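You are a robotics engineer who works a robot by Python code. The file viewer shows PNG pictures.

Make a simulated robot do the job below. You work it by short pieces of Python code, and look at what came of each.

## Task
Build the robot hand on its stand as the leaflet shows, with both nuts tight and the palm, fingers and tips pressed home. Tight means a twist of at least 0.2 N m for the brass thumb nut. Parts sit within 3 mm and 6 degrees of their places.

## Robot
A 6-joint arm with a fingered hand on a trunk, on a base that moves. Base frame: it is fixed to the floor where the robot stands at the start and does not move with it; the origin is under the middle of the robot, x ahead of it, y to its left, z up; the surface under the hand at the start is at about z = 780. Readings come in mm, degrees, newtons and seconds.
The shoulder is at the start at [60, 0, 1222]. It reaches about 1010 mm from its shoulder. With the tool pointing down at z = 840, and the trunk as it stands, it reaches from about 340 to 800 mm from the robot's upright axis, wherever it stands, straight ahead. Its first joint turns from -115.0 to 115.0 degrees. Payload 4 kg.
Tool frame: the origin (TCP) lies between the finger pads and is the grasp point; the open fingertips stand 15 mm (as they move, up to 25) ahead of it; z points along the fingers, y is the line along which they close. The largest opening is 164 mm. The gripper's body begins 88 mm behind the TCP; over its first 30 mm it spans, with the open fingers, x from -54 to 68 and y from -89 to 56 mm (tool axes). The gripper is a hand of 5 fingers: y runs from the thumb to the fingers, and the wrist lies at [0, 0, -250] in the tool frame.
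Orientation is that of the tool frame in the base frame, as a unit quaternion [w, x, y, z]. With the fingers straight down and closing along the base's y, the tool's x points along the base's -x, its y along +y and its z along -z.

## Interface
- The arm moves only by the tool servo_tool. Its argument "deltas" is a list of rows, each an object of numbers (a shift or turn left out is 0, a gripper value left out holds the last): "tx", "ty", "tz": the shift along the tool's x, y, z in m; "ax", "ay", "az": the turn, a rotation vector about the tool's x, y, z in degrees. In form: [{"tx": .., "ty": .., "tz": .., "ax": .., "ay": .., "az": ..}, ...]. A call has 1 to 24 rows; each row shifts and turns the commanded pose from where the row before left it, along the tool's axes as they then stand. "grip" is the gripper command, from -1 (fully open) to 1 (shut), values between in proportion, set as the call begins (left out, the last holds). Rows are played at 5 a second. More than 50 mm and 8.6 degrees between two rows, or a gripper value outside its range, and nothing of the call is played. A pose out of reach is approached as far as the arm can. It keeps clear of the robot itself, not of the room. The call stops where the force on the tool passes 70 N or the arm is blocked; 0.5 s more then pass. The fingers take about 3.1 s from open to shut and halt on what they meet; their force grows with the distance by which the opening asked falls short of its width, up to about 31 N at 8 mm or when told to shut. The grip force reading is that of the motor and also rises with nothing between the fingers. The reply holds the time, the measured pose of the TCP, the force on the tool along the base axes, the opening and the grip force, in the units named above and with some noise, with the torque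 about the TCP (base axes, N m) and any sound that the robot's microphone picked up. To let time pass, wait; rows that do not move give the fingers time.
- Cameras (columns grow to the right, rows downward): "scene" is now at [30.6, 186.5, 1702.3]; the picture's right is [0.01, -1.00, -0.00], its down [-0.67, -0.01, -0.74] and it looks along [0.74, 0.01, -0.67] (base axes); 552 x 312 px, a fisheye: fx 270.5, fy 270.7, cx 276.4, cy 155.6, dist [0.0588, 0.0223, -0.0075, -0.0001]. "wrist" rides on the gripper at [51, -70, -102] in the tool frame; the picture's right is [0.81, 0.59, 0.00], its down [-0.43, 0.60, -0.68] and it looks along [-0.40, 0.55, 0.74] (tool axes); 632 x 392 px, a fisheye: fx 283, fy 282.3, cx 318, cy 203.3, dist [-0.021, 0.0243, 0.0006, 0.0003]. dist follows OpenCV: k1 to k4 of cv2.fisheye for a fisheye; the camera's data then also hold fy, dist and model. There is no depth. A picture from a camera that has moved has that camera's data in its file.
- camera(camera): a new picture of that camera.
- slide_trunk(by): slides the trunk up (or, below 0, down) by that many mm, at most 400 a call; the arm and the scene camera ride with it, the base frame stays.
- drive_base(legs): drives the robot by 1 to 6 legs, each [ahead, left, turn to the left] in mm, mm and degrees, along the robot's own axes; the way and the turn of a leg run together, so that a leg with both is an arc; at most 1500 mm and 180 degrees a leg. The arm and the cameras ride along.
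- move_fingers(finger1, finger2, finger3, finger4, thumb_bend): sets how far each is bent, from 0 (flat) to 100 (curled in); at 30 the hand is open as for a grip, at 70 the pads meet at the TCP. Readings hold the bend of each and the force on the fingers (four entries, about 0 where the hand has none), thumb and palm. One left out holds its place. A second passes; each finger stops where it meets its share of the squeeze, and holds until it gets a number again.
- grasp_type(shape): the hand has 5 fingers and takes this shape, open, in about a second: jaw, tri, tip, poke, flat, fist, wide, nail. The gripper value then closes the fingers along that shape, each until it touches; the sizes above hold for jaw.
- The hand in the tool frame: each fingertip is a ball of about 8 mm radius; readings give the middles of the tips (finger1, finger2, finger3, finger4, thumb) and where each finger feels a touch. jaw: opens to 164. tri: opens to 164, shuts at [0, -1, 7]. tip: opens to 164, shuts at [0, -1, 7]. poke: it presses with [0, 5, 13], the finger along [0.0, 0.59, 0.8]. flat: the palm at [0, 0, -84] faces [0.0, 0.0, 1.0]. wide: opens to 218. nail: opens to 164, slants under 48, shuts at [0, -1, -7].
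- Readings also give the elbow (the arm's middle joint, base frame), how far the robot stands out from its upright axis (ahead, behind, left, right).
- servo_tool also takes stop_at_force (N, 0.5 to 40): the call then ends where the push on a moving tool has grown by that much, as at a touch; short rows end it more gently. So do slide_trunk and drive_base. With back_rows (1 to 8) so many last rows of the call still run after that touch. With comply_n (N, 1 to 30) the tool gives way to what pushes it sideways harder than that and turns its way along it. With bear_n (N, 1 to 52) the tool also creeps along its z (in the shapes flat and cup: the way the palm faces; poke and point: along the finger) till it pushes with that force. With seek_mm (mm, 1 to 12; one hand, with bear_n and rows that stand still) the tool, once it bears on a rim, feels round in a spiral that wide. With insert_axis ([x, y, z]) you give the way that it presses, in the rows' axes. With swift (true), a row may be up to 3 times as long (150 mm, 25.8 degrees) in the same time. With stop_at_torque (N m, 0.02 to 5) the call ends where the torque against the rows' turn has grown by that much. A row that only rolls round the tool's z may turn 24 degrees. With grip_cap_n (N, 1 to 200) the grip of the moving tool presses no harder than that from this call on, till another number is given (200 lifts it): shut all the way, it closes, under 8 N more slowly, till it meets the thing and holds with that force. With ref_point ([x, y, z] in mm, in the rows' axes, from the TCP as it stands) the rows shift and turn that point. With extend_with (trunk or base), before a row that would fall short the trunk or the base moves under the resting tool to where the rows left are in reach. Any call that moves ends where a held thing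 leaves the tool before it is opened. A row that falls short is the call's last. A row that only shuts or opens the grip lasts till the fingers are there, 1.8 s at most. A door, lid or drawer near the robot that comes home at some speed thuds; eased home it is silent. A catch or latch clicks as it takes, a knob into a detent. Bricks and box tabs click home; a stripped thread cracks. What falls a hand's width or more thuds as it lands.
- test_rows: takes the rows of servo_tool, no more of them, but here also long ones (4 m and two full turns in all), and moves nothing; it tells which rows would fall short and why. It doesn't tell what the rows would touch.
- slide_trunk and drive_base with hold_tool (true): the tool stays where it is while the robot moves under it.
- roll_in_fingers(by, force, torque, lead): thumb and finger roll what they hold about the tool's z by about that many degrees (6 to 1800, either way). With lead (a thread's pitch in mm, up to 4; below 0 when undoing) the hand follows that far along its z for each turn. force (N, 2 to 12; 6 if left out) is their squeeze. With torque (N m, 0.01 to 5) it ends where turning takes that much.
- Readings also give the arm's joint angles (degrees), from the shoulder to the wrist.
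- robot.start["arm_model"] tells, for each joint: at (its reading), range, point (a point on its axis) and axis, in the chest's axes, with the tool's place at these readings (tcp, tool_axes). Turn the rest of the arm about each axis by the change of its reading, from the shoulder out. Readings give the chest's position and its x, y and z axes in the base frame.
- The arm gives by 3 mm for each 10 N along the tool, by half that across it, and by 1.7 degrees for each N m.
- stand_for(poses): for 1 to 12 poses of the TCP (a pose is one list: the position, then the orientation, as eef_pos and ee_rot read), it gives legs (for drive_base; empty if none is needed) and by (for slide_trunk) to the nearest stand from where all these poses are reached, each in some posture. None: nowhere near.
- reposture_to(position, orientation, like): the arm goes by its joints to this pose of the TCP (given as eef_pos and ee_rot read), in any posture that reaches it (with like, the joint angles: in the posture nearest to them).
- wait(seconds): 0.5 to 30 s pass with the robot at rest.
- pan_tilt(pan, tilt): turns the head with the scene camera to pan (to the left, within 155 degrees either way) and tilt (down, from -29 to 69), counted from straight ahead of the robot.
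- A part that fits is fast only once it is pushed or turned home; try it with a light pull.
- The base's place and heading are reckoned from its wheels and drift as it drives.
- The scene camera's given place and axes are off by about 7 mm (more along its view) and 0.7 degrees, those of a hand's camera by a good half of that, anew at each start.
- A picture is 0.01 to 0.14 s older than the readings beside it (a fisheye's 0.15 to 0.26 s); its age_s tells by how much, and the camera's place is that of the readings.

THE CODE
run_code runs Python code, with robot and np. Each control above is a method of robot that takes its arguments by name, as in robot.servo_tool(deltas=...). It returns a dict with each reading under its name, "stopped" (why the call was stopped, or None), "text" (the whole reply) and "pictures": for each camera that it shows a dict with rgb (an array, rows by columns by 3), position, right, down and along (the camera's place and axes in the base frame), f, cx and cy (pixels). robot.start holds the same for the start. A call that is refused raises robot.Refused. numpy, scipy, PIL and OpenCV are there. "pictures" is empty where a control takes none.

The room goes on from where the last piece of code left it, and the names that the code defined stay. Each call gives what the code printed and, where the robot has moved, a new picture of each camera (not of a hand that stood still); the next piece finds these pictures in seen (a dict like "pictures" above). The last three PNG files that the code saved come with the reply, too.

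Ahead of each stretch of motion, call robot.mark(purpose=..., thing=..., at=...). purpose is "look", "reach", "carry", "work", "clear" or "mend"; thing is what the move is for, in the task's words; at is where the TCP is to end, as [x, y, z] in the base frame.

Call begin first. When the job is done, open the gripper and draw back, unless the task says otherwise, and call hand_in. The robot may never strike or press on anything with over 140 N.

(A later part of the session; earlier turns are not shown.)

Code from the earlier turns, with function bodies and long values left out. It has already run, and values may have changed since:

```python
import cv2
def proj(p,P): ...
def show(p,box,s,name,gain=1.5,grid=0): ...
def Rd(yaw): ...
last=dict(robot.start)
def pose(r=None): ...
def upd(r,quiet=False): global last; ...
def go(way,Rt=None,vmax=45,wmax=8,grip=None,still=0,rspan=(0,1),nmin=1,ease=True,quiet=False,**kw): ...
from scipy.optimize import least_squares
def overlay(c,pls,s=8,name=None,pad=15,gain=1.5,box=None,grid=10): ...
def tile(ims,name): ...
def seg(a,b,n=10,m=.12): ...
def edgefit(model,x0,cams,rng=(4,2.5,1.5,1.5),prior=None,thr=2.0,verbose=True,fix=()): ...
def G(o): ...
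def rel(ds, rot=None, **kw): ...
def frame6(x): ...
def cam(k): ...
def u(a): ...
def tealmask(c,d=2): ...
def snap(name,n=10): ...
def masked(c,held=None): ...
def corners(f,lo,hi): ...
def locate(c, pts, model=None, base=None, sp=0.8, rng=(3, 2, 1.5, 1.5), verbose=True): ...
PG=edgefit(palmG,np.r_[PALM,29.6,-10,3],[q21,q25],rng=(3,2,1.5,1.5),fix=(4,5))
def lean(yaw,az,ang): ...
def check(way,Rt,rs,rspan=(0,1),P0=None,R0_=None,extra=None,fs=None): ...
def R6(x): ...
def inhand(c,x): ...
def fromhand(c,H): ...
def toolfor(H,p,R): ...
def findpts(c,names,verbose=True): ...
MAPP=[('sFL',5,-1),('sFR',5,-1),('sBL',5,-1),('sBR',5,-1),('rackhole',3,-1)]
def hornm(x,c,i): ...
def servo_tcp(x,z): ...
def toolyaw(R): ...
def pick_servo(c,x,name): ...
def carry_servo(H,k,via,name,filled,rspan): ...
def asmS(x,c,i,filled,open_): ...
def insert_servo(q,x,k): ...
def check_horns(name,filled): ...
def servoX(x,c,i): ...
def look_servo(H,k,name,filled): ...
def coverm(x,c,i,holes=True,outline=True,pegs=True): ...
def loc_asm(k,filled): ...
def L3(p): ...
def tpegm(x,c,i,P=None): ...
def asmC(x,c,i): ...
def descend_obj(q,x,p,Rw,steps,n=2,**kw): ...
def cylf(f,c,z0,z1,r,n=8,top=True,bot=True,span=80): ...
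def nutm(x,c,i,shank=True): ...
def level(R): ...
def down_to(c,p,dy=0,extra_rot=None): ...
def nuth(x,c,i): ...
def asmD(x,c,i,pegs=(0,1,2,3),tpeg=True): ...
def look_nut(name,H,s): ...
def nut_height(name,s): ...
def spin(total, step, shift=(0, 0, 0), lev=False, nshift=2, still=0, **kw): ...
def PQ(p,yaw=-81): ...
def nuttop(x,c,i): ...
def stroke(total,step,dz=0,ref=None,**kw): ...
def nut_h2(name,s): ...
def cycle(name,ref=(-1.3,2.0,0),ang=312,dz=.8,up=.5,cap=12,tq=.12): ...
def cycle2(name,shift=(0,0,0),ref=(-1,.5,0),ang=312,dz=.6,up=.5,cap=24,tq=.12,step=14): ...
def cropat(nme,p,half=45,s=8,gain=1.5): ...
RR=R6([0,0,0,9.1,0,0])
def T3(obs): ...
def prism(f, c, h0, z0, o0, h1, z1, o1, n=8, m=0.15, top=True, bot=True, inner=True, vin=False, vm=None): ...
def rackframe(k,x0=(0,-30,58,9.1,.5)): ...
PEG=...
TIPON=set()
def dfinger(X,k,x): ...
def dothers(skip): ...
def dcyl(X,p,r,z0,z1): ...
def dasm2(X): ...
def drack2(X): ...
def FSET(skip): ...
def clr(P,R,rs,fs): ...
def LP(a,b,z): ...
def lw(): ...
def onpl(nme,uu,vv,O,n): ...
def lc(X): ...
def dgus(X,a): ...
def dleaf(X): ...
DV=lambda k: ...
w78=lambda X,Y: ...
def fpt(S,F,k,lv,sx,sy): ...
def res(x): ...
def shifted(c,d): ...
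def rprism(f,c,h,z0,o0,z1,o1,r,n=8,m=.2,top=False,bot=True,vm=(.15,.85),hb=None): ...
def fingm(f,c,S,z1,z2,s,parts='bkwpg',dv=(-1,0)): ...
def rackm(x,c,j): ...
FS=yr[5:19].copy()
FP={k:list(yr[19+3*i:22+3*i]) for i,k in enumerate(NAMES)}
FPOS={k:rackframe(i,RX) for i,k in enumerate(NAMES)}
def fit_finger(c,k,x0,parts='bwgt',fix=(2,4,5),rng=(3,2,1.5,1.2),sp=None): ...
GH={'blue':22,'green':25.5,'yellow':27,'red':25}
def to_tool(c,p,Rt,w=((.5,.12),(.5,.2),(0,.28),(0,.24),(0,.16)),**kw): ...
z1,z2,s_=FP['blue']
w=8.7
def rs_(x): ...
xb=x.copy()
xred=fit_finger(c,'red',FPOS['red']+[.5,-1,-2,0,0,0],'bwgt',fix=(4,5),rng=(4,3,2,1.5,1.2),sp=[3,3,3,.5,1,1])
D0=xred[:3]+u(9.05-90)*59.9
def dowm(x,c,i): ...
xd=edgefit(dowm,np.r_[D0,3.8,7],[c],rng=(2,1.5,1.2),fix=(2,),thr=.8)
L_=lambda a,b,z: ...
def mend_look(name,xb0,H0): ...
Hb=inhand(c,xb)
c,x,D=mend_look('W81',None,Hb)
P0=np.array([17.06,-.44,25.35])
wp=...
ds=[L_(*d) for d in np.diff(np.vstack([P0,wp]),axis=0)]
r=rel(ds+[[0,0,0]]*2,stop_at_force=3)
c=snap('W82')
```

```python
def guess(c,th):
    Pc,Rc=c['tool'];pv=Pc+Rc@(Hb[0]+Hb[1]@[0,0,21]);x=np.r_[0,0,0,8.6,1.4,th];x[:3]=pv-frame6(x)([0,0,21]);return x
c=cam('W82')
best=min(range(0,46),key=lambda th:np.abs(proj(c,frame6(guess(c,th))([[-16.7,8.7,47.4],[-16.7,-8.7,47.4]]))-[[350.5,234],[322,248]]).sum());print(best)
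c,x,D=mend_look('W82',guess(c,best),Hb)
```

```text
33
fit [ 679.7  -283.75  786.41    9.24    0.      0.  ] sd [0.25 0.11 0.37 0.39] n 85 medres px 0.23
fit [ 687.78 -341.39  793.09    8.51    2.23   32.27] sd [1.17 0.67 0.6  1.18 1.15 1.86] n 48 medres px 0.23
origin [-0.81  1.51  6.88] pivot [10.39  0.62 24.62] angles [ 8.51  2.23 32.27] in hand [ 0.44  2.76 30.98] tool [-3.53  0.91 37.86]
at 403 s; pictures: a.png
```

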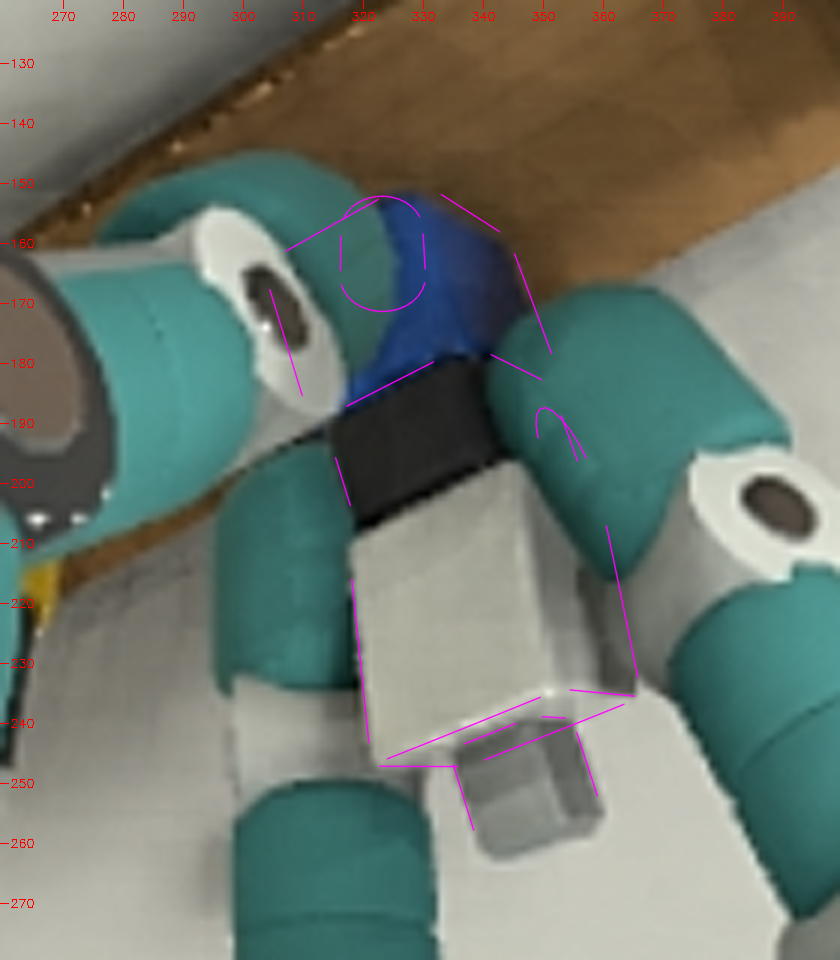

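```python
P0=np.array([10.39,.62,24.62]);wp=np.array([[8.2,0,24.6],[6.2,-.3,24.4],[4.3,-.3,24.0],[2.4,-.3,23.6],[.7,-.3,23.0],[-.6,-.3,22.4],[-.6,-.3,21.4]])
ds=[L_(*d) for d in np.diff(np.vstack([P0,wp]),axis=0)]
r=rel(ds+[[0,0,0]]*2,stop_at_force=3);print(r['fingertips'])
c=snap('W83t');c,x,D=mend_look('W83',guess(c,3),Hb)
```

```text
t=404.5 pos=[ 675.7 -345.2  822.1] yaw=-81.1 z_ax=[-0.002, 0.004, -1.0] F=[0.0, -0.1, 0.1] T=[-0.01, 0.01, 0.0] open=99.2 gf=2.4 ff=[0.1, 2.7, 2.4, 0.1, 0.1, 0.0] stop=None
    mean force: [0.53, 0.3, 0.18] | touch: [-, [6.8, 12.0, 10.8], [-9.7, 13.6, 11.5], -, -] | joints allow a turn about the tool's z of: [200.0, -140.0]
[[109.8, -35.8, -10.0], [12.7, 13.4, 12.1], [-16.0, 13.9, 14.4], [-111.8, -36.3, -10.1], [-0.3, -11.6, 8.4]]
fit [ 681.53 -283.74  786.78    9.43    0.      0.  ] sd [0.32 0.15 0.37 0.73] n 89 medres px 0.41
fit [ 687.46 -343.29  787.78    8.63    0.01    3.73] sd [0.82 0.65 0.88 1.21 0.98 1.07] n 48 medres px 0.25
origin [-3.23 -0.03  1.21] pivot [-1.87 -0.05 22.16] angles [8.63 0.01 3.73] in hand [ 0.11 12.06 34.14] tool [-15.29  -0.29  35.34]
at 405 s; pictures: scene, wrist, a.png
```

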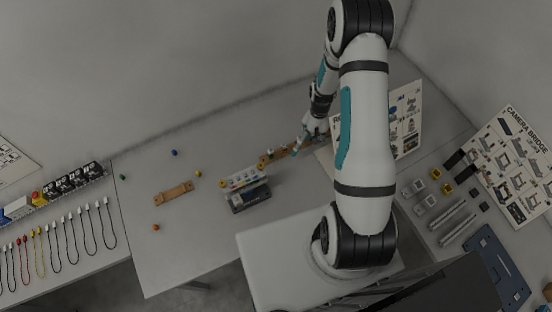

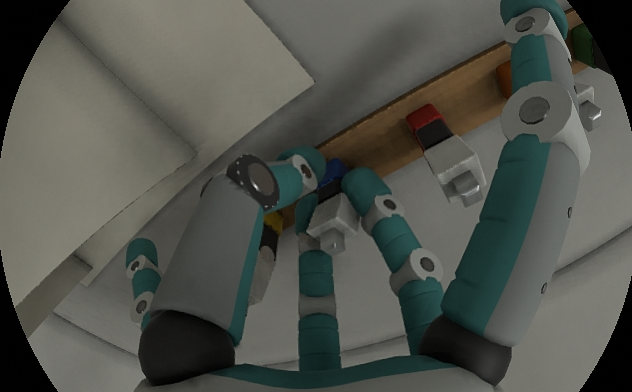

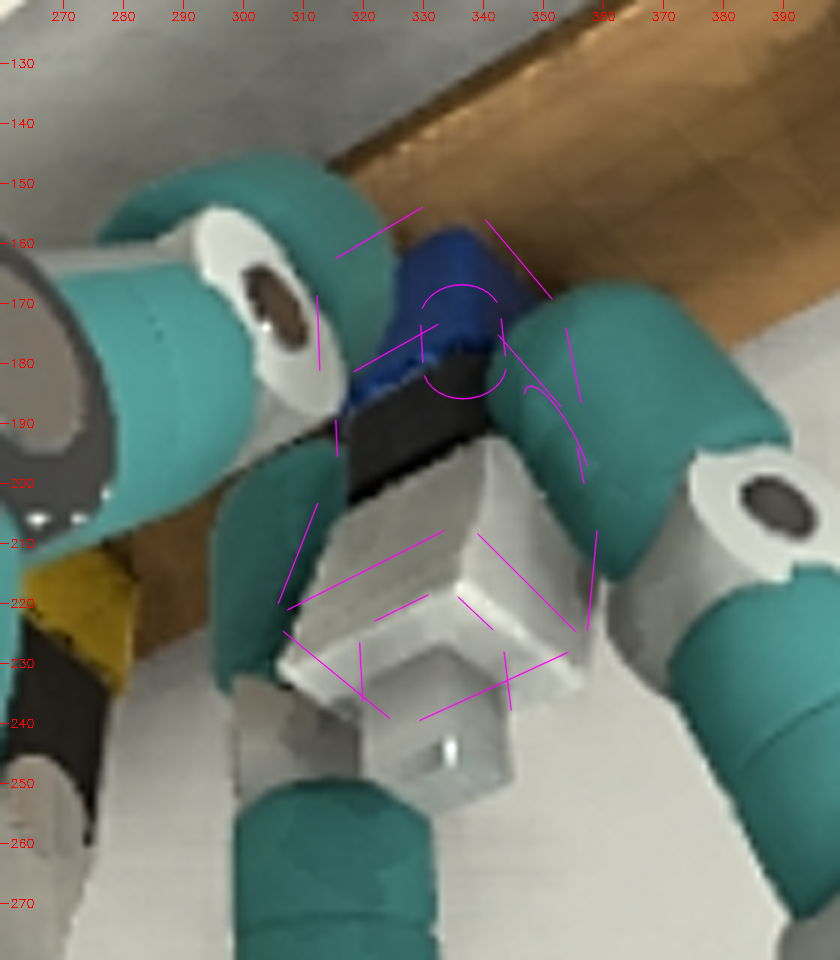

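```python
c=cam('W83');PP=[([-w-8,w,z2],(336,217)),([-w-8,-w,z2],(305.3,231)),([-w,w,z1],(342,192.3)),([w-8,w,z2],(358,234.3)),([-9.9,8,0],(335.7,157.5)),([-11.5,3.5,z2+9],(334.5,244.7)),([-w,-w,z1],(316.5,204.7))]
s=least_squares(rs_,x,loss='soft_l1');x=s.x;print(x,rs_(x).round(1))
c,x,D=mend_look('W83',x,Hb);print('tips in part',(np.array(last['fingertips'])-inhand(c,x)[0])@inhand(c,x)[1])
```

```text
[ 690.79 -343.6   787.04   11.06    2.88    6.  ] [ 0.1  0.3  0.3  1.   0.5 -0.9 -1.  -0.1  0.6 -0.2  0.1 -1.1 -1.   1. ]
fit [ 681.52 -283.75  786.79    9.42    0.      0.  ] sd [0.32 0.15 0.37 0.72] n 89 medres px 0.41
fit [ 690.4  -343.58  788.01   11.37    2.38    5.47] sd [0.8  0.51 1.   1.36 0.95 1.03] n 48 medres px 0.2
origin [-0.36 -0.78  1.42] pivot [ 1.67 -1.57 22.31] angles [11.37  2.38  5.47] in hand [-0.63 14.92 33.9 ] tool [-15.28  -0.28  35.33]
tips in part [[ -49.77  113.92   35.21]
 [  -3.01   14.16   21.11]
 [  -3.55  -14.6    19.79]
 [ -60.03 -107.33   42.36]
 [ -28.8     2.33   22.78]]
at 405 s; pictures: a.png
```

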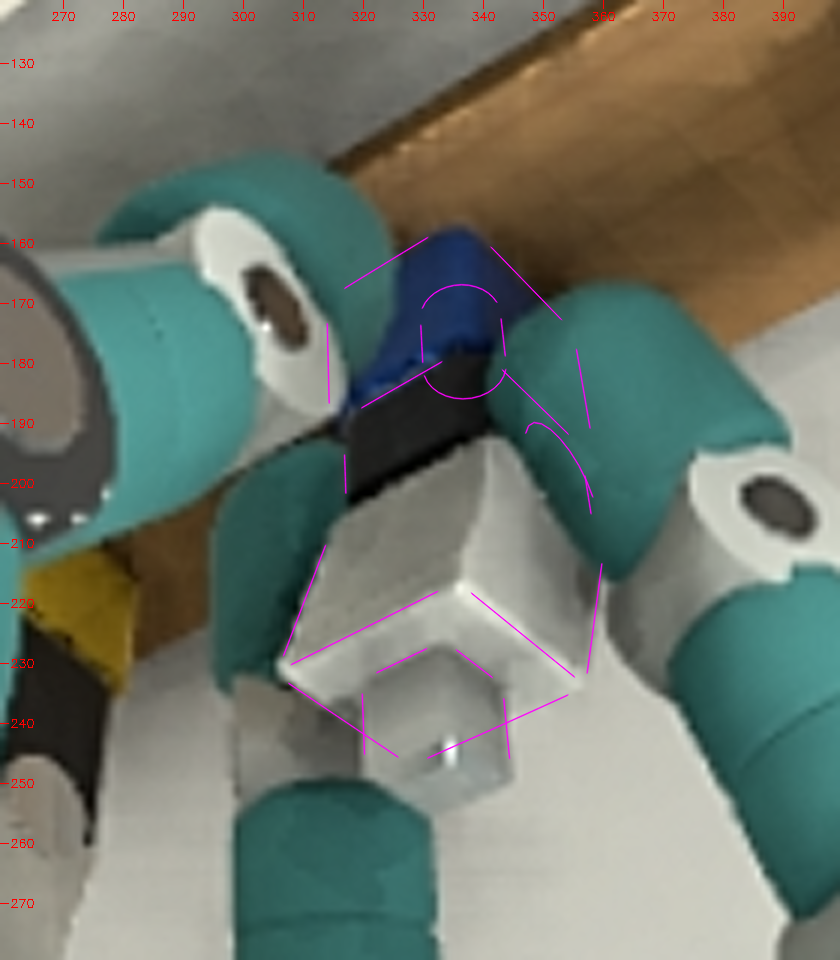

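```python
r=rel([L_(-1.5,.9,-.4),L_(-.5,0,-.5)],stop_at_force=3,grip_cap_n=14)
r=upd(robot.move_fingers(finger2=52,finger3=52,thumb_bend=54));print(r['fingertips'],r['shape'])
c=snap('W84');c['mask']=tealmask(c)
x=fit_finger(c,'blue',np.r_[D,9.5,0,0],'bwgt',fix=(),rng=(5,3,2,1.5,1.2),sp=[2,2,2,4,2,2]);print('in hand',inhand(c,x)[0],x[:3]-D)
overlay(c,fingm(frame6(x),c,FS,*FP['blue'],parts='bkwpgt'),6,'a.png',box=(260,120,400,280),grid=10,gain=1.8)
```

```text
t=405.4 pos=[ 672.4 -344.7  821.5] yaw=-81.1 z_ax=[-0.002, 0.004, -1.0] F=[-0.1, -0.1, 0.3] T=[-0.01, 0.0, -0.01] open=100.3 gf=2.8 ff=[0.1, 2.6, 2.4, 0.0, 0.0, 0.0] stop=None
    touch: [-, [7.4, 12.1, 10.7], [-9.6, 13.9, 10.5], -, -] | joints allow a turn about the tool's z of: [200.0, -140.0]
t=406.6 pos=[ 672.3 -344.8  821.6] yaw=-81.1 z_ax=[-0.002, 0.004, -1.0] F=[-0.1, 0.7, -0.2] T=[-0.03, 0.0, -0.01] open=96.9 gf=0.1 ff=[0.1, 0.0, 0.0, 0.0, 0.0, 0.0] stop=None
    mean force: [-0.05, 0.02, -0.04]
[[109.8, -35.8, -10.0], [17.2, 23.1, 11.7], [-18.8, 23.5, 14.4], [-111.8, -36.3, -10.1], [0.0, -24.5, 5.1]] fingers
fit [ 690.47 -342.22  787.13    7.24   -0.43   -5.02] sd [0.51 0.24 0.85 0.92 0.32 0.3 ] n 87 medres px 0.19
in hand [-0.33 17.5  33.72] [-0.17  0.53  0.54]
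at 407 s; pictures: scene, wrist, a.png
```

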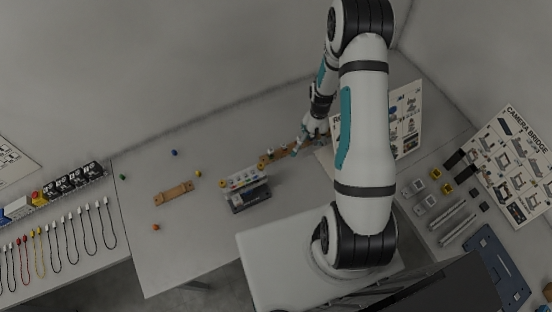

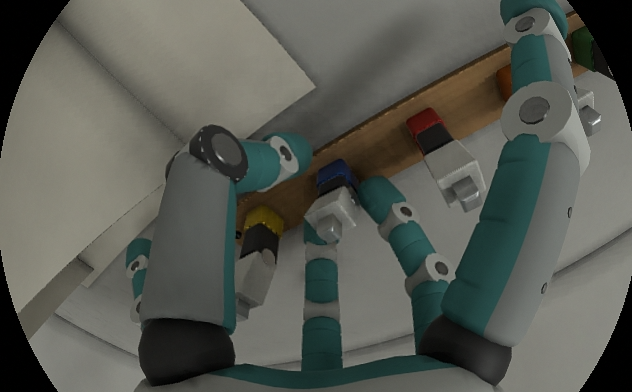

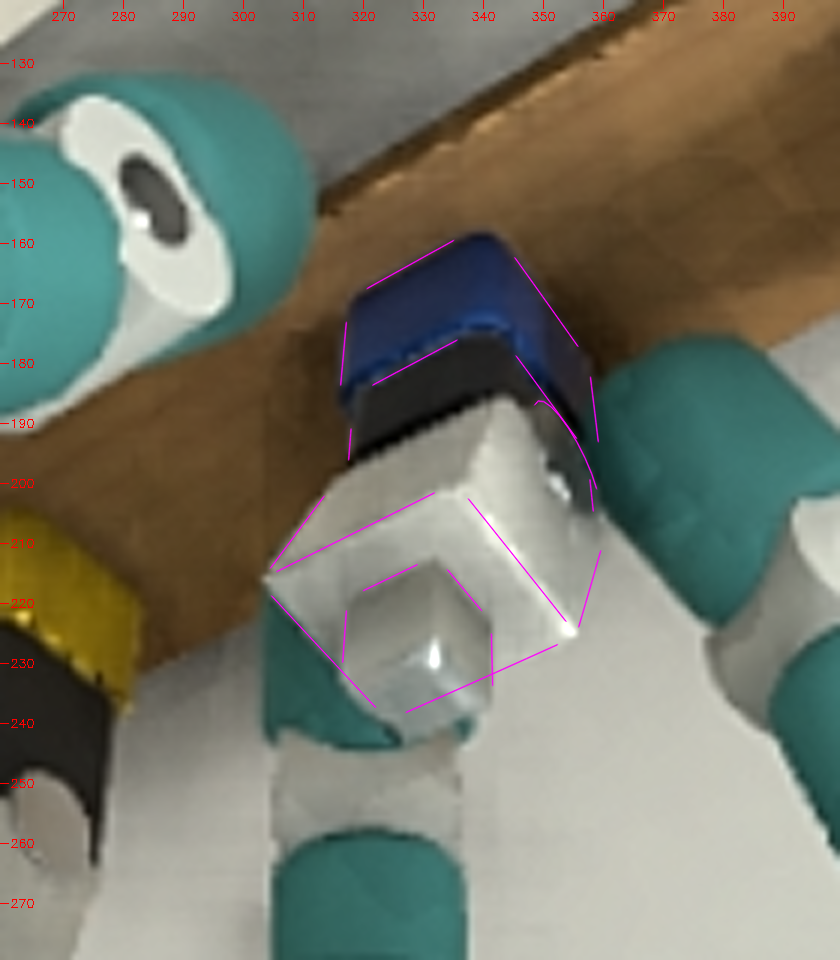

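```python
robot.mark(purpose='reach',thing='blue finger',at=[691,-342,816])
tg=np.r_[x[:2],D[2]]+[0,0,29.3]+u(9)*.6
r=to_tool(c,tg,Rd(-81),w=((.25,.1),(.35,.3),(.28,.35),(.12,.25),(0,0),(0,0)),grip=G(46));print(r['fingertips'],r['shape'])
c=snap('W85');c['mask']=tealmask(c)
x=fit_finger(c,'blue',x,'bwgt',fix=(),rng=(5,3,2,1.5,1.2),sp=[2,2,2,4,2,3]);print('in hand',inhand(c,x)[0])
overlay(c,fingm(frame6(x),c,FS,*FP['blue'],parts='bkwpgt'),6,'a.png',box=(260,120,400,280),grid=10,gain=1.8)
```

```text
t=408.2 pos=[ 690.4 -342.5  816.1] yaw=-81.1 z_ax=[0.003, -0.008, -1.0] F=[-0.3, 0.2, -0.4] T=[0.01, 0.02, 0.02] open=45.5 gf=0.1 ff=[0.1, 0.1, 0.1, 0.0, 0.1, 0.0] stop=None
    mean force: [-0.06, 0.25, -0.28] | joints allow a turn about the tool's z of: [190.0, -140.0]
[[111.0, -35.9, -9.2], [17.7, 25.3, 6.3], [-18.0, 25.8, 7.9], [-112.5, -37.3, -11.0], [-0.4, -31.3, 7.3]] tip
fit [ 692.07 -342.25  786.58   10.47    1.01   -5.52] sd [0.42 0.25 0.72 1.18 0.42 0.31] n 74 medres px 0.36
in hand [-0.74  1.62 29.  ]
at 408 s; pictures: scene, wrist, a.png
```

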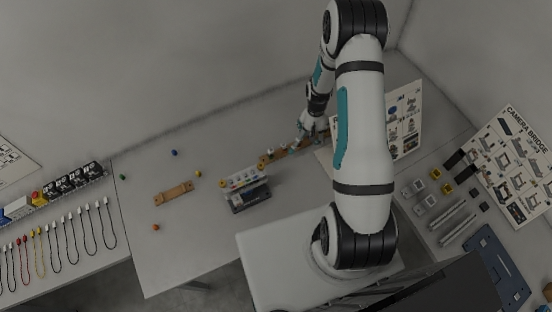

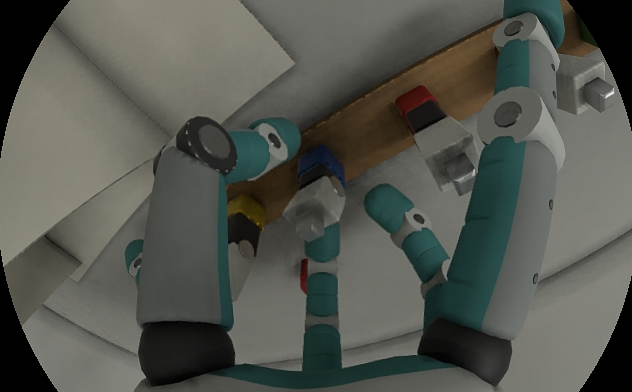

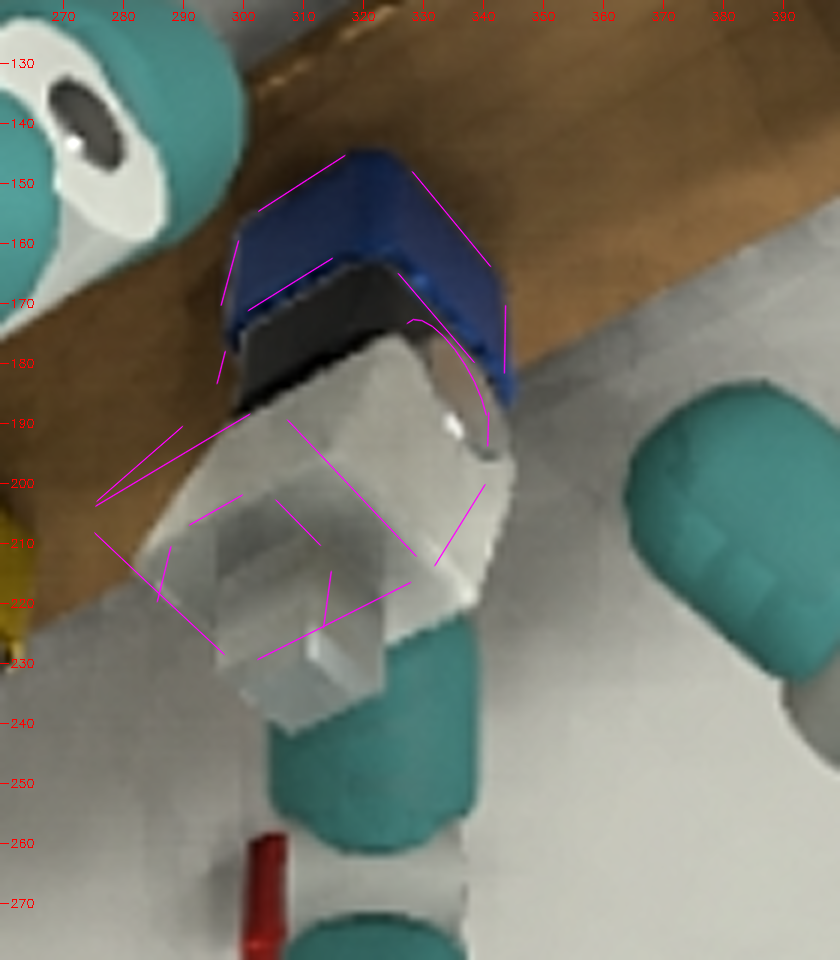

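```python
x=fit_finger(c,'blue',np.r_[x[:3]+[-.7,0,0],9,0,0],'bwgt',fix=(),rng=(4,3,2,1.5,1.2),sp=[2,2,2,4,1,1]);Hn=inhand(c,x);print('in hand',Hn[0])
if abs(x[5])<2 and abs(Hn[0][0])<2 and abs(Hn[0][1]+.6)<2.2:
    d=c['tool'][1]@np.r_[Hn[0][0],Hn[0][1]+.6,0]
    r=rel([d]+[[0,0,0]]*4,grip=1,grip_cap_n=14);print(r['fingertips'])
    robot.mark(purpose='carry',thing='blue finger',at=[556,-77,940])
    r=rel([[0,0,3],[0,0,5],[0,0,7],[0,0,9],[0,0,0],[0,0,0]]);print(r['fingertips'])
    c=snap('W86');c['mask']=tealmask(c)
    x=fit_finger(c,'blue',fromhand(c,(np.array([-.3,-.5,28.5]),Hn[1])),'bwgt',fix=(),rng=(5,3,2,1.5,1.2),sp=[2,2,2,3,3,3]);H=inhand(c,x);print('in hand',H[0])
    overlay(c,fingm(frame6(x),c,FS,*FP['blue'],parts='bkwpgt'),6,'a.png',box=(250,120,390,280),grid=10,gain=1.8)
```

```text
fit [ 691.28 -342.28  787.12    9.64   -0.07    0.19] sd [0.33 0.16 0.5  0.86 0.32 0.26] n 91 medres px 0.21
in hand [-0.65  0.84 28.46]
t=409.7 pos=[ 692.3 -343.   815.2] yaw=-81.1 z_ax=[0.003, -0.008, -1.0] F=[0.1, -0.2, 0.0] T=[0.0, 0.0, 0.0] open=17.5 gf=13.4 ff=[0.1, 3.5, 4.1, 0.0, 6.8, 0.1] stop=None
    mean force: [-0.06, 0.15, 0.03] | touch: [-, [8.1, 9.0, 7.1], [-8.1, 9.5, 7.3], -, [-0.7, -11.9, 6.9]] | joints allow a turn about the tool's z of: [190.0, -140.0]
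[[111.0, -35.9, -9.2], [11.1, 15.1, 6.3], [-10.4, 15.2, 6.7], [-112.9, -36.4, -10.1], [-0.6, -16.5, 7.3]]
t=411.2 pos=[ 691.1 -343.3  839.2] yaw=-81.1 z_ax=[0.003, -0.008, -1.0] F=[-0.3, 0.0, 0.1] T=[-0.01, -0.01, -0.02] open=16.2 gf=14.2 ff=[0.0, 7.6, 9.2, 0.0, 14.8, 0.0] stop=None
    mean force: [-0.06, 0.26, 0.38] | touch: [-, [8.2, 10.5, 5.6], [-8.5, 10.2, 6.7], -, [0.9, -10.1, 6.2]] | joints allow a turn about the tool's z of: [190.0, -140.0]
[[90.1, -29.2, 4.7], [10.0, 15.1, 6.3], [-10.2, 15.7, 6.8], [-95.5, -31.0, 1.5], [-0.7, -15.2, 6.8]]
fit [ 691.94 -343.24  809.69    8.91    1.01   -0.37] sd [0.47 0.2  0.73 0.98 0.39 0.34] n 81 medres px 0.3
in hand [ 0.02  0.7  29.32]
at 411 s; pictures: scene, wrist, a.png
```

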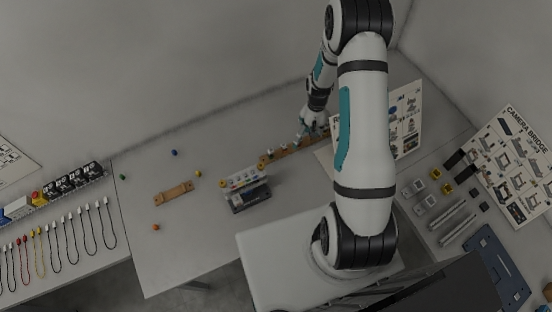

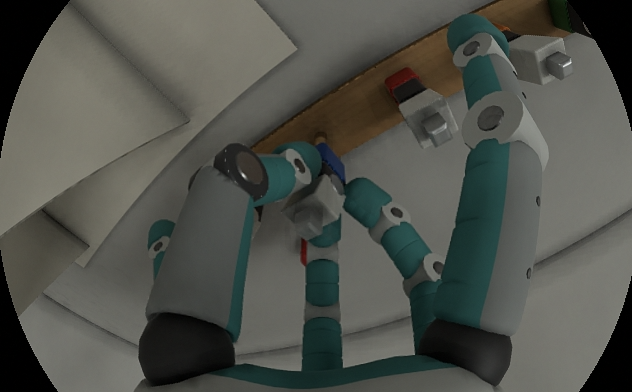

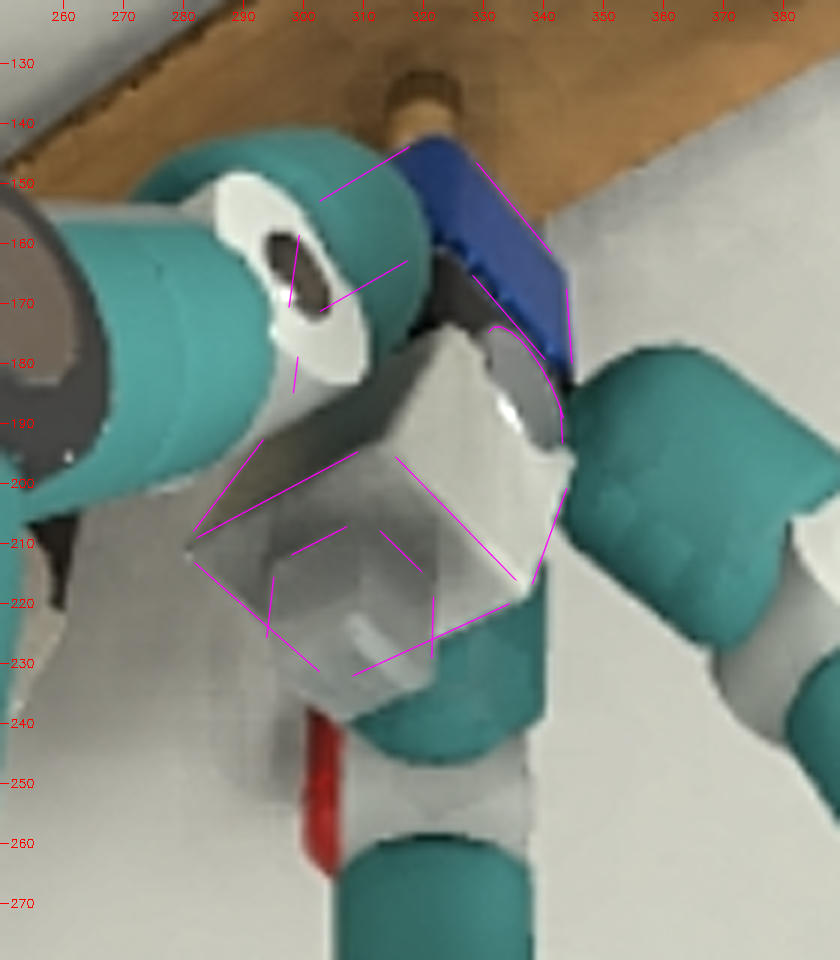

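```python
def partsph(k,H):
    z1,z2,s=FP[k];dv=DV(k);P=[[0,0,8,13],[0,0,22,12],[dv[0]*4,dv[1]*4,(z1+z2)/2,12],[dv[0]*8,dv[1]*8,z2,11]]
    return np.array([[*(H[0]+H[1]@p[:3]),p[3]] for p in P])
def look_finger(name,k,H,parts='bwgt',box=(230,60,480,270),sp=[1,1,1,2,1.5,1.5],model=None,mk=None):
    c=snap(name);x1=fromhand(c,H);z1,z2,s=FP[k];dv=DV(k)
    hp=np.vstack([corners(frame6(x1),(-11,-9,0),(11,9,z1)),corners(frame6(x1),(-9+dv[0]*8,-9+dv[1]*8,z1),(9+dv[0]*8,9+dv[1]*8,z2+9))])
    cm=masked(c,hp)
    for j in FPOS:
        if j!=k and FPOS[j][2]>860: cm['mask']=cm['mask']|hullmask(c,fcorners(j,FPOS[j]))
    q=locate(cm,findpts(cm,MAPP[:2],verbose=False),model or asmD,PG,rng=(5,3,2,1.5,1.2),sp=1.5);q['mask']=tealmask(q)
    x=fit_finger(q,k,fromhand(q,H),parts,fix=(),rng=(3,2,1.5,1.2),sp=sp)
    print('in hand',inhand(q,x)[0],'part - peg (local)',RR.T@(x[:3]-PEG[k][:3]),'angles',x[3:]-PEG[k][3:])
    overlay(q,fingm(frame6(x),q,FS,*FP[k],parts='bkwpgt',dv=dv)+(model or asmD)(PG,q,0),6,'a.png',box=box,grid=20,gain=1.5)
    return q,x
def fcorners(k,x):
    z1,z2,s=FP[k];dv=DV(k);return np.vstack([corners(frame6(x),(-11,-9.5,0),(11,9.5,z1)),corners(frame6(x),(-9+dv[0]*8,-9+dv[1]*8,z1),(9+dv[0]*8,9+dv[1]*8,z2+(27 if k in TIPON else 9)))])
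def hullmask(c,P,d=5):
    m=np.zeros((392,632),np.uint8);cv2.fillConvexPoly(m,cv2.convexHull(proj(c,P).round().astype(np.int32)),1);return cv2.dilate(m,np.ones((d,d),np.uint8))>0
k='blue';tp,Rt=toolfor(H,PEG[k][:3]+[0,0,16.5],R6(PEG[k]))
way=[[708,-335,905],[650,-200,995],tp+[4,-6,35],tp]
o=check(way,Rt,[90,18,18,90,15],extra=partsph(k,H),fs=FSET(k))
if min(v[0] for kk,v in o.items() if kk!='asm')>3 and o['asm'][0]>0:
    r=go(way,Rt,still=3,vmax=40);print(r['fingertips'])
    q,x=look_finger('W87',k,H)
```

```text
{'leaf': (43.9, np.float64(0.13)), 'rack': (25.5, np.float64(0.0)), 'asm': (1.1, np.float64(0.98)), 'fing': (6.7, np.float64(0.0)), 'table': (32.0, np.float64(0.0)), 'wall': (253.2, np.float64(0.15))} every row is in reach
t=414.5 pos=[554.  -76.3 957.8] yaw=-80.8 z_ax=[-0.002, -0.024, -1.0] F=[0.1, -0.3, 0.5] T=[-0.01, -0.02, -0.01] open=16.2 gf=13.8 ff=[0.1, 7.5, 9.6, 0.1, 15.4, 0.1] stop=None
    mean force: [0.07, 0.13, -0.21] | touch: [-, [8.3, 10.1, 5.4], [-8.0, 10.3, 7.4], -, [0.2, -10.5, 7.0]] | joints allow a turn about the tool's z of: [150.0, -180.0]
[[90.1, -29.2, 4.7], [10.0, 15.1, 6.3], [-11.1, 14.1, 6.7], [-95.5, -31.0, 1.5], [-0.7, -15.2, 6.8]]
fit [-1.01  1.15  2.51  0.02  0.01 -0.  ] sd [0.16 0.18 0.25 0.06 0.05 0.04] n 199 medres px 0.18
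fit [554.62 -75.36 930.37   8.73   0.51  -0.16] sd [0.42 0.18 0.49 0.89 0.33 0.39] n 72 medres px 0.25
in hand [ 0.25  1.05 29.22] part - peg (local) [-1.14  1.75 19.77] angles [-0.32  0.51 -0.16]
at 415 s; pictures: scene, wrist, a.png
```

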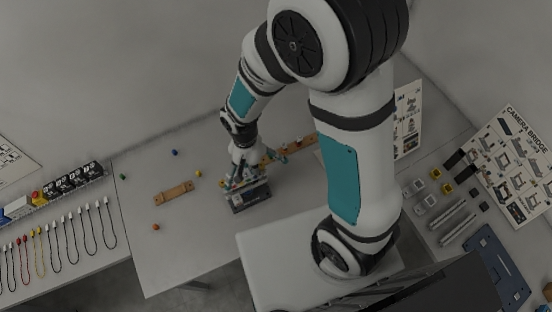

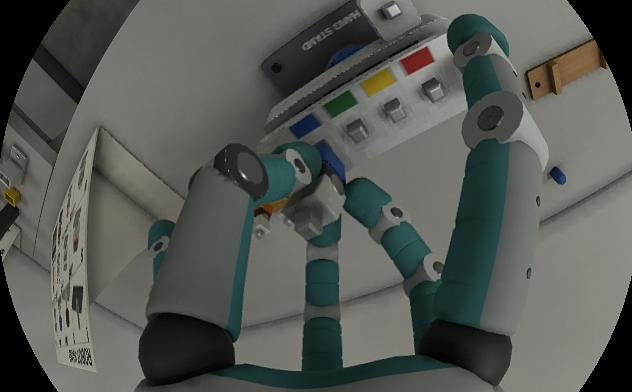

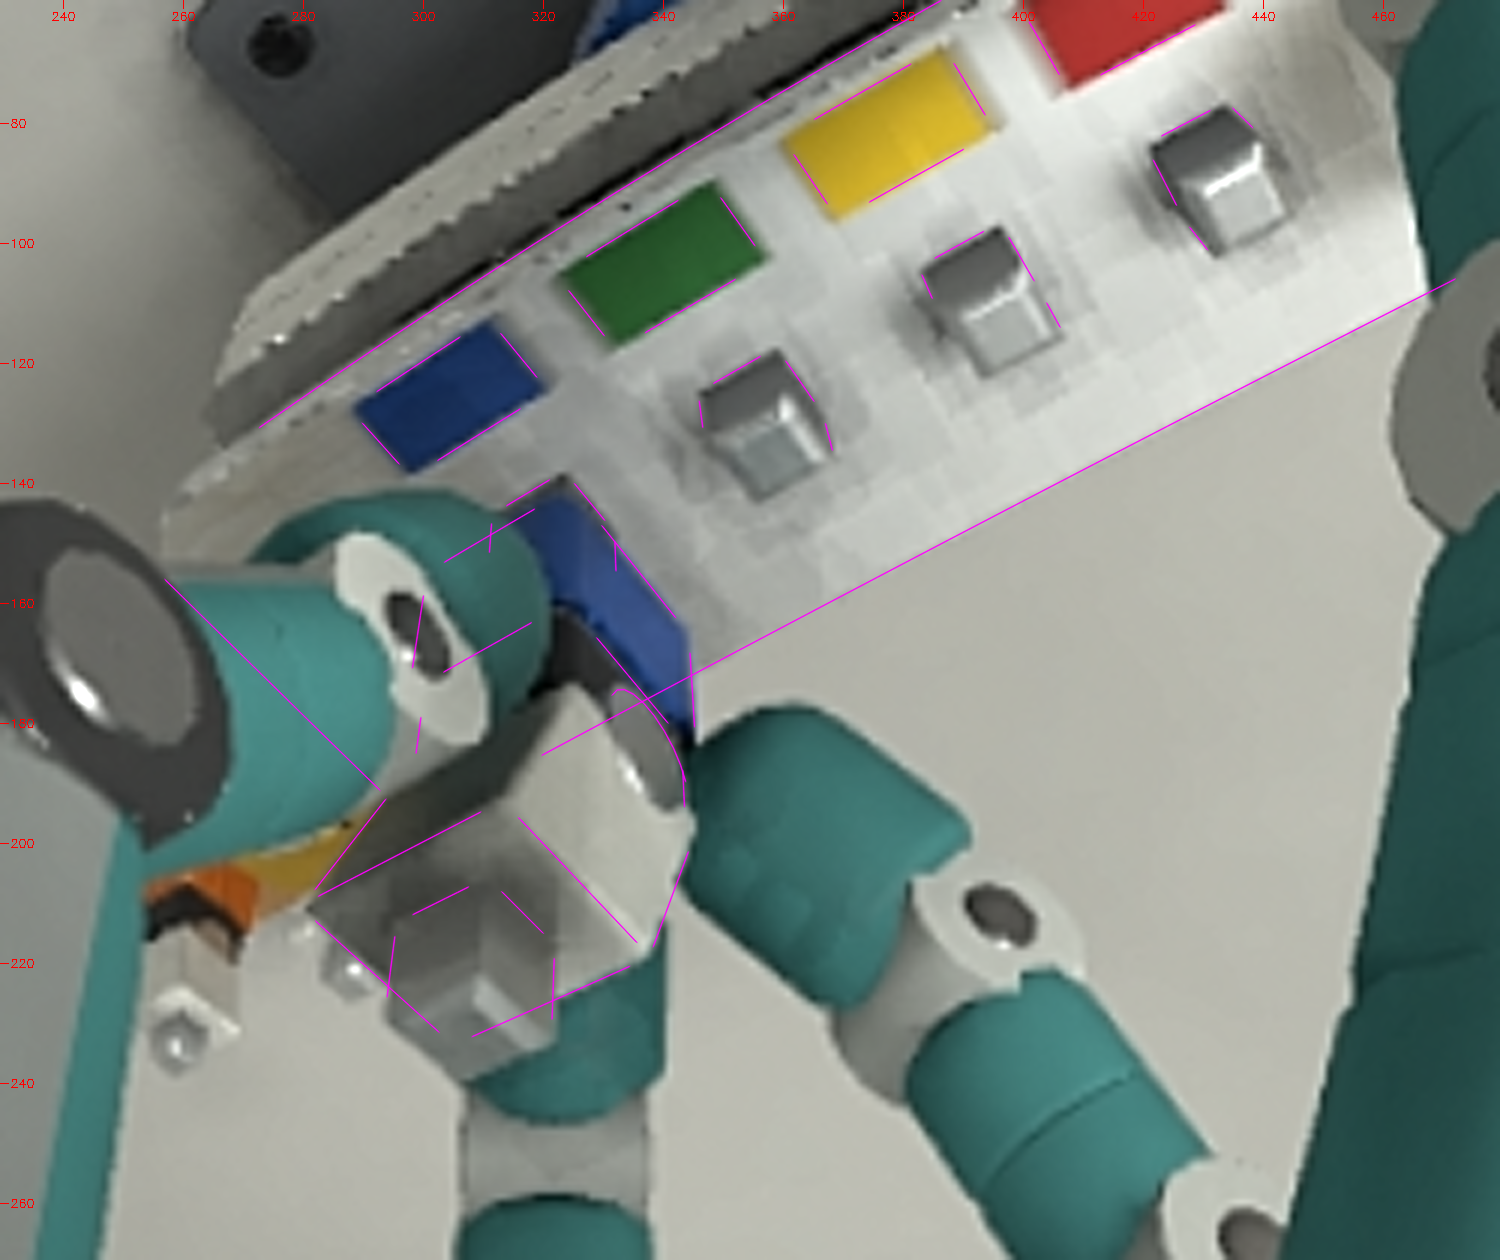

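```python
H=descend_obj(q,x,PEG[k][:3]+[0,0,13.5],R6(PEG[k]),[2]*8,n=2,stop_at_force=5);print(last['fingertips'])
q,x=look_finger('W88',k,H)
```

```text
t=417.3 pos=[557.4 -76.6 937.1] yaw=-80.7 z_ax=[0.001, -0.033, -0.999] F=[-0.5, -1.4, 1.5] T=[-0.02, 0.0, 0.0] open=16.8 gf=14.3 ff=[0.0, 7.3, 9.2, 0.1, 15.7, 0.0] stop=stopped in row 10: the force on the tool changed by as much as was asked; the commanded pose now lies on the row's line, as far along as the tool got
    touch: [-, [6.9, 9.6, 6.0], [-9.4, 8.6, 6.9], -, [0.1, -10.6, 7.1]] | joints allow a turn about the tool's z of: [150.0, -190.0] | heard: snap | stopped in row 10: the force on the tool changed by as much as was asked; the commanded pose now lies on the row's line, as far along as the tool got
went 20.7
[[89.2, -28.9, 5.0], [9.9, 14.2, 6.2], [-11.1, 14.1, 6.7], [-95.5, -31.0, 1.5], [-0.4, -15.2, 8.0]]
fit [-1.01  0.83  2.04  0.03  0.01  0.  ] sd [0.19 0.19 0.3  0.07 0.05 0.04] n 174 medres px 0.29
fit [556.71 -76.89 910.64   7.74   0.45  -0.14] sd [0.42 0.19 0.53 0.93 0.37 0.35] n 74 medres px 0.26
in hand [ 0.07  0.41 29.11] part - peg (local) [ 0.68 -0.09  0.04] angles [-1.31  0.45 -0.14]
at 417 s; pictures: scene, wrist, a.png
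```

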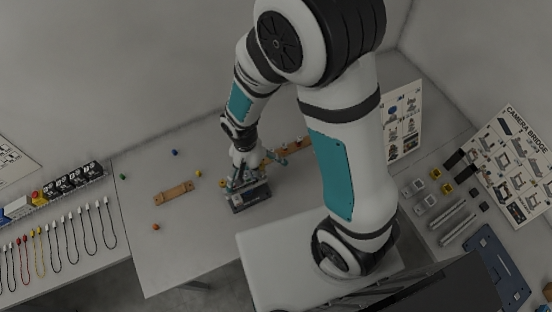

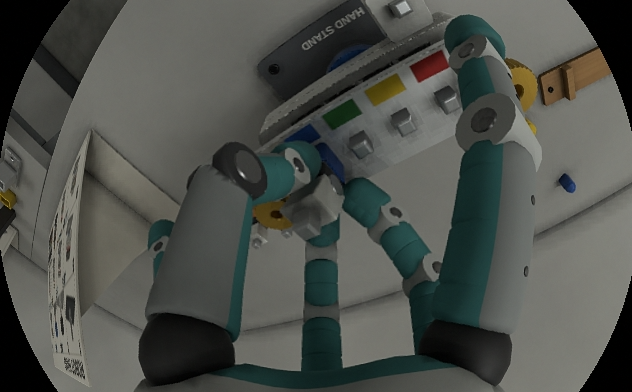

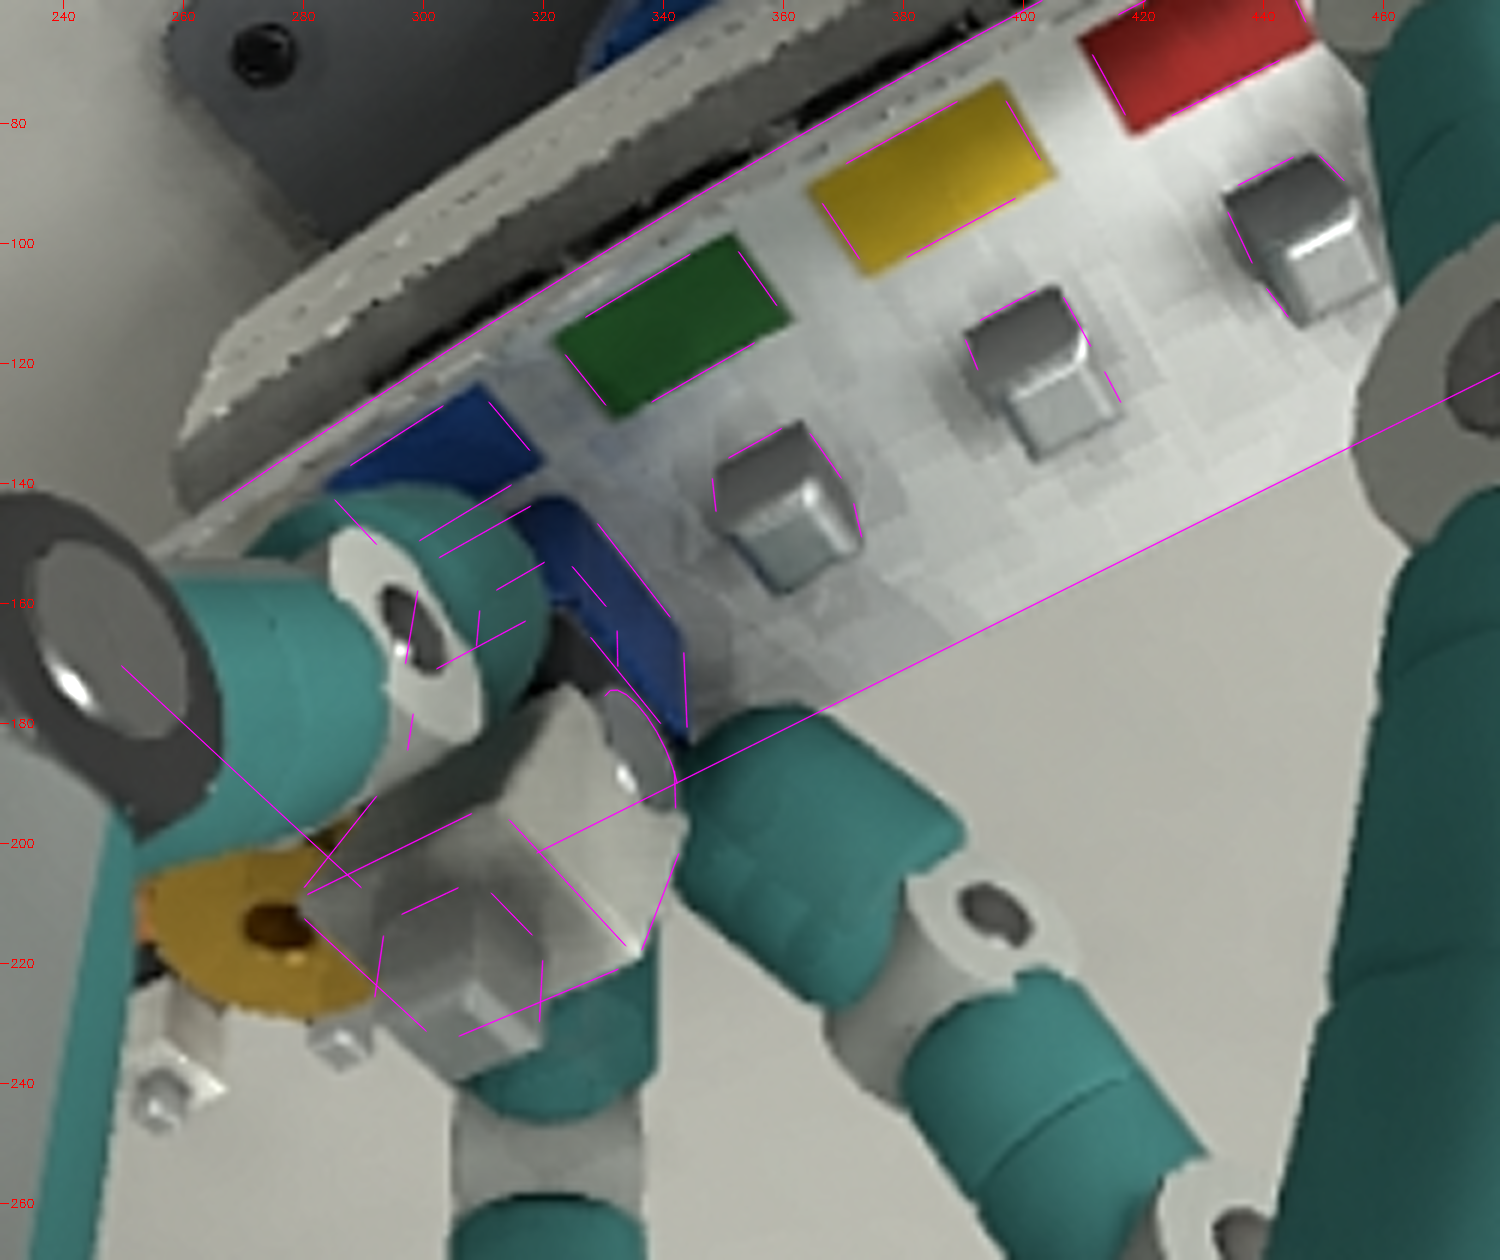

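```python
robot.mark(purpose='work',thing='blue finger',at=[557.4,-76.6,939])
r=rel([[0,0,.8]]*3+[[0,0,0]]*2)
FPOS['blue']=PEG['blue'].copy()
Rg=lean(-80.95,-81,11)
def gtcp(k,x,R,h=None,back=0): return np.array(x[:3])+[0,0,h or GH[k]]-R[:,2]*6.5+R[:,1]*back
for rs in([118,31,31,118,31],[90,18,18,90,15.3]):
    print(clr(gtcp('green',FPOS['green'],Rg),Rg,rs,FSET('green')),clr(gtcp('green',PEG['green'],Rg),Rg,rs,dict(asm=dasm2,fing=dothers('green'))))
P,R=pose();hv=gtcp('green',FPOS['green'],Rg)+[0,0,62]
way=[P+[0,0,52],[625,-135,990],hv+[0,0,20],hv]
o=check(way,Rg,[118,31,31,118,31],rspan=(.3,1),fs=FSET(None))
```

```text
t=418.4 pos=[557.2 -76.5 937.6] yaw=-80.7 z_ax=[0.001, -0.033, -0.999] F=[2.0, -1.8, -3.5] T=[-0.03, -0.01, 0.0] open=16.5 gf=14.0 ff=[0.0, 6.9, 9.2, 0.1, 13.6, 0.1] stop=None
    mean force: [1.03, -1.5, -4.06] | touch: [-, [6.9, 9.8, 5.7], [-9.7, 8.6, 6.7], -, [0.0, -10.2, 6.8]] | joints allow a turn about the tool's z of: [150.0, -190.0]
{'leaf': (43.2, 3), 'rack': (14.1, 2), 'asm': (13.5, 'body'), 'fing': (7.2, 3), 'table': (19.1, 3), 'wall': (264.2, 2)} {'asm': (13.5, 2), 'fing': (7.1, 2)}
{'leaf': (69.5, 3), 'rack': (3.5, 3), 'asm': (13.5, 'body'), 'fing': (12.7, 3), 'table': (5.5, 3), 'wall': (268.8, 2)} {'asm': (8.6, 4), 'fing': (-1.1, 2)}
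{'leaf': (86.9, np.float64(0.52)), 'rack': (75.2, np.float64(0.97)), 'asm': (19.8, np.float64(0.97)), 'fing': (4.8, np.float64(0.06)), 'table': (81.1, np.float64(0.97)), 'wall': (264.2, np.float64(0.94))} every row is in reach
at 418 s; pictures: scene, wrist
```

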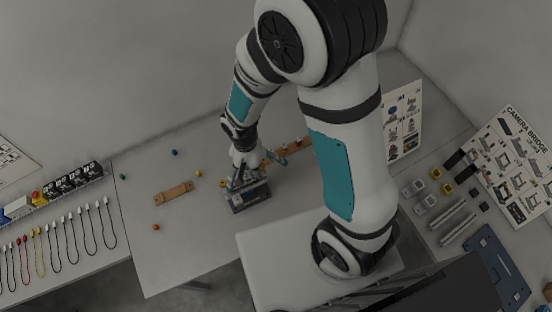

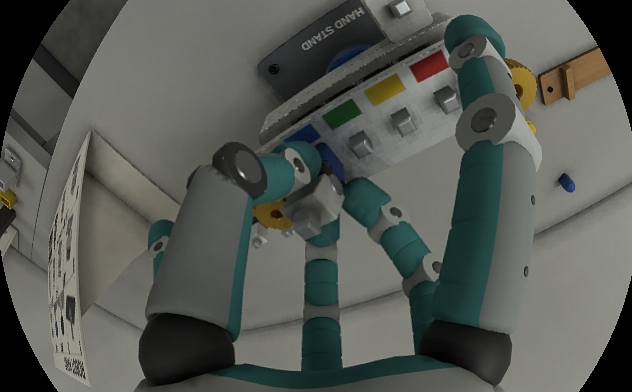

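```python
Rg=lean(-80.95,-81,9.5)
def release(op=48):
    return rel([L_(-.7,0,-1),L_(-.8,0,0),[0,0,0]],grip=G(op))
robot.mark(purpose='clear',thing='blue finger',at=[556,-77,990])
r=release();print(r['fingertips'])
P,R=pose();hv=gtcp('green',FPOS['green'],Rg)+[0,0,62]
way=[P+[0,0,62],[625,-135,995],hv+[0,0,20],hv]
o=check(way,Rg,[118,32,32,118,32],rspan=(.3,1),fs=FSET(None))
robot.mark(purpose='reach',thing='green finger',at=[float(v) for v in gtcp('green',FPOS['green'],Rg)])
if min(v[0] for v in o.values())>2:
    r=go(way,Rg,rspan=(.3,1),still=2,vmax=35)
    c=snap('W89');c['mask']=tealmask(c);k='green'
    x=fit_finger(c,k,FPOS[k],'bwgt',fix=(4,5),rng=(6,4,3,2,1.5,1.2),sp=[3,3,2,2,1,1]);print(x-FPOS[k],inhand(c,x)[0])
    overlay(c,fingm(frame6(x),c,FS,*FP[k],parts='bkwpgt'),6,'a.png',pad=30,grid=20)
```

```text
t=419.6 pos=[554.6 -77.1 939.1] yaw=-80.7 z_ax=[0.001, -0.033, -0.999] F=[-0.2, -0.2, -0.9] T=[0.01, 0.02, -0.02] open=43.6 gf=0.1 ff=[0.1, 0.0, 0.0, 0.0, 0.0, 0.0] stop=None
    joints allow a turn about the tool's z of: [150.0, -190.0]
[[101.4, -33.1, -2.0], [17.5, 25.3, 6.2], [-18.4, 23.8, 5.7], [-106.1, -34.0, -4.5], [0.3, -28.7, 6.9]]
{'leaf': (85.1, np.float64(0.55)), 'rack': (75.6, np.float64(0.97)), 'asm': (19.6, np.float64(0.97)), 'fing': (8.5, np.float64(0.06)), 'table': (81.7, np.float64(0.97)), 'wall': (263.8, np.float64(0.94))} every row is in reach
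t=422.2 pos=[ 662.1 -165.8  880. ] yaw=-81.0 z_ax=[-0.028, 0.163, -0.986] F=[-0.6, 0.1, -1.2] T=[-0.03, -0.01, 0.01] open=47.8 gf=0.1 ff=[0.1, 0.0, 0.0, 0.1, 0.0, 0.0] stop=None
    mean force: [-0.11, -0.08, -0.39] | joints allow a turn about the tool's z of: [200.0, -140.0]
fit [ 661.88 -165.2   786.42    8.97    0.      0.  ] sd [0.36 0.13 0.81 0.67] n 72 medres px 0.2
[ 0.52 -1.45  0.09 -0.08  0.    0.  ] [-15.57  -0.86  91.85]
at 422 s; pictures: scene, wrist, a.png
```

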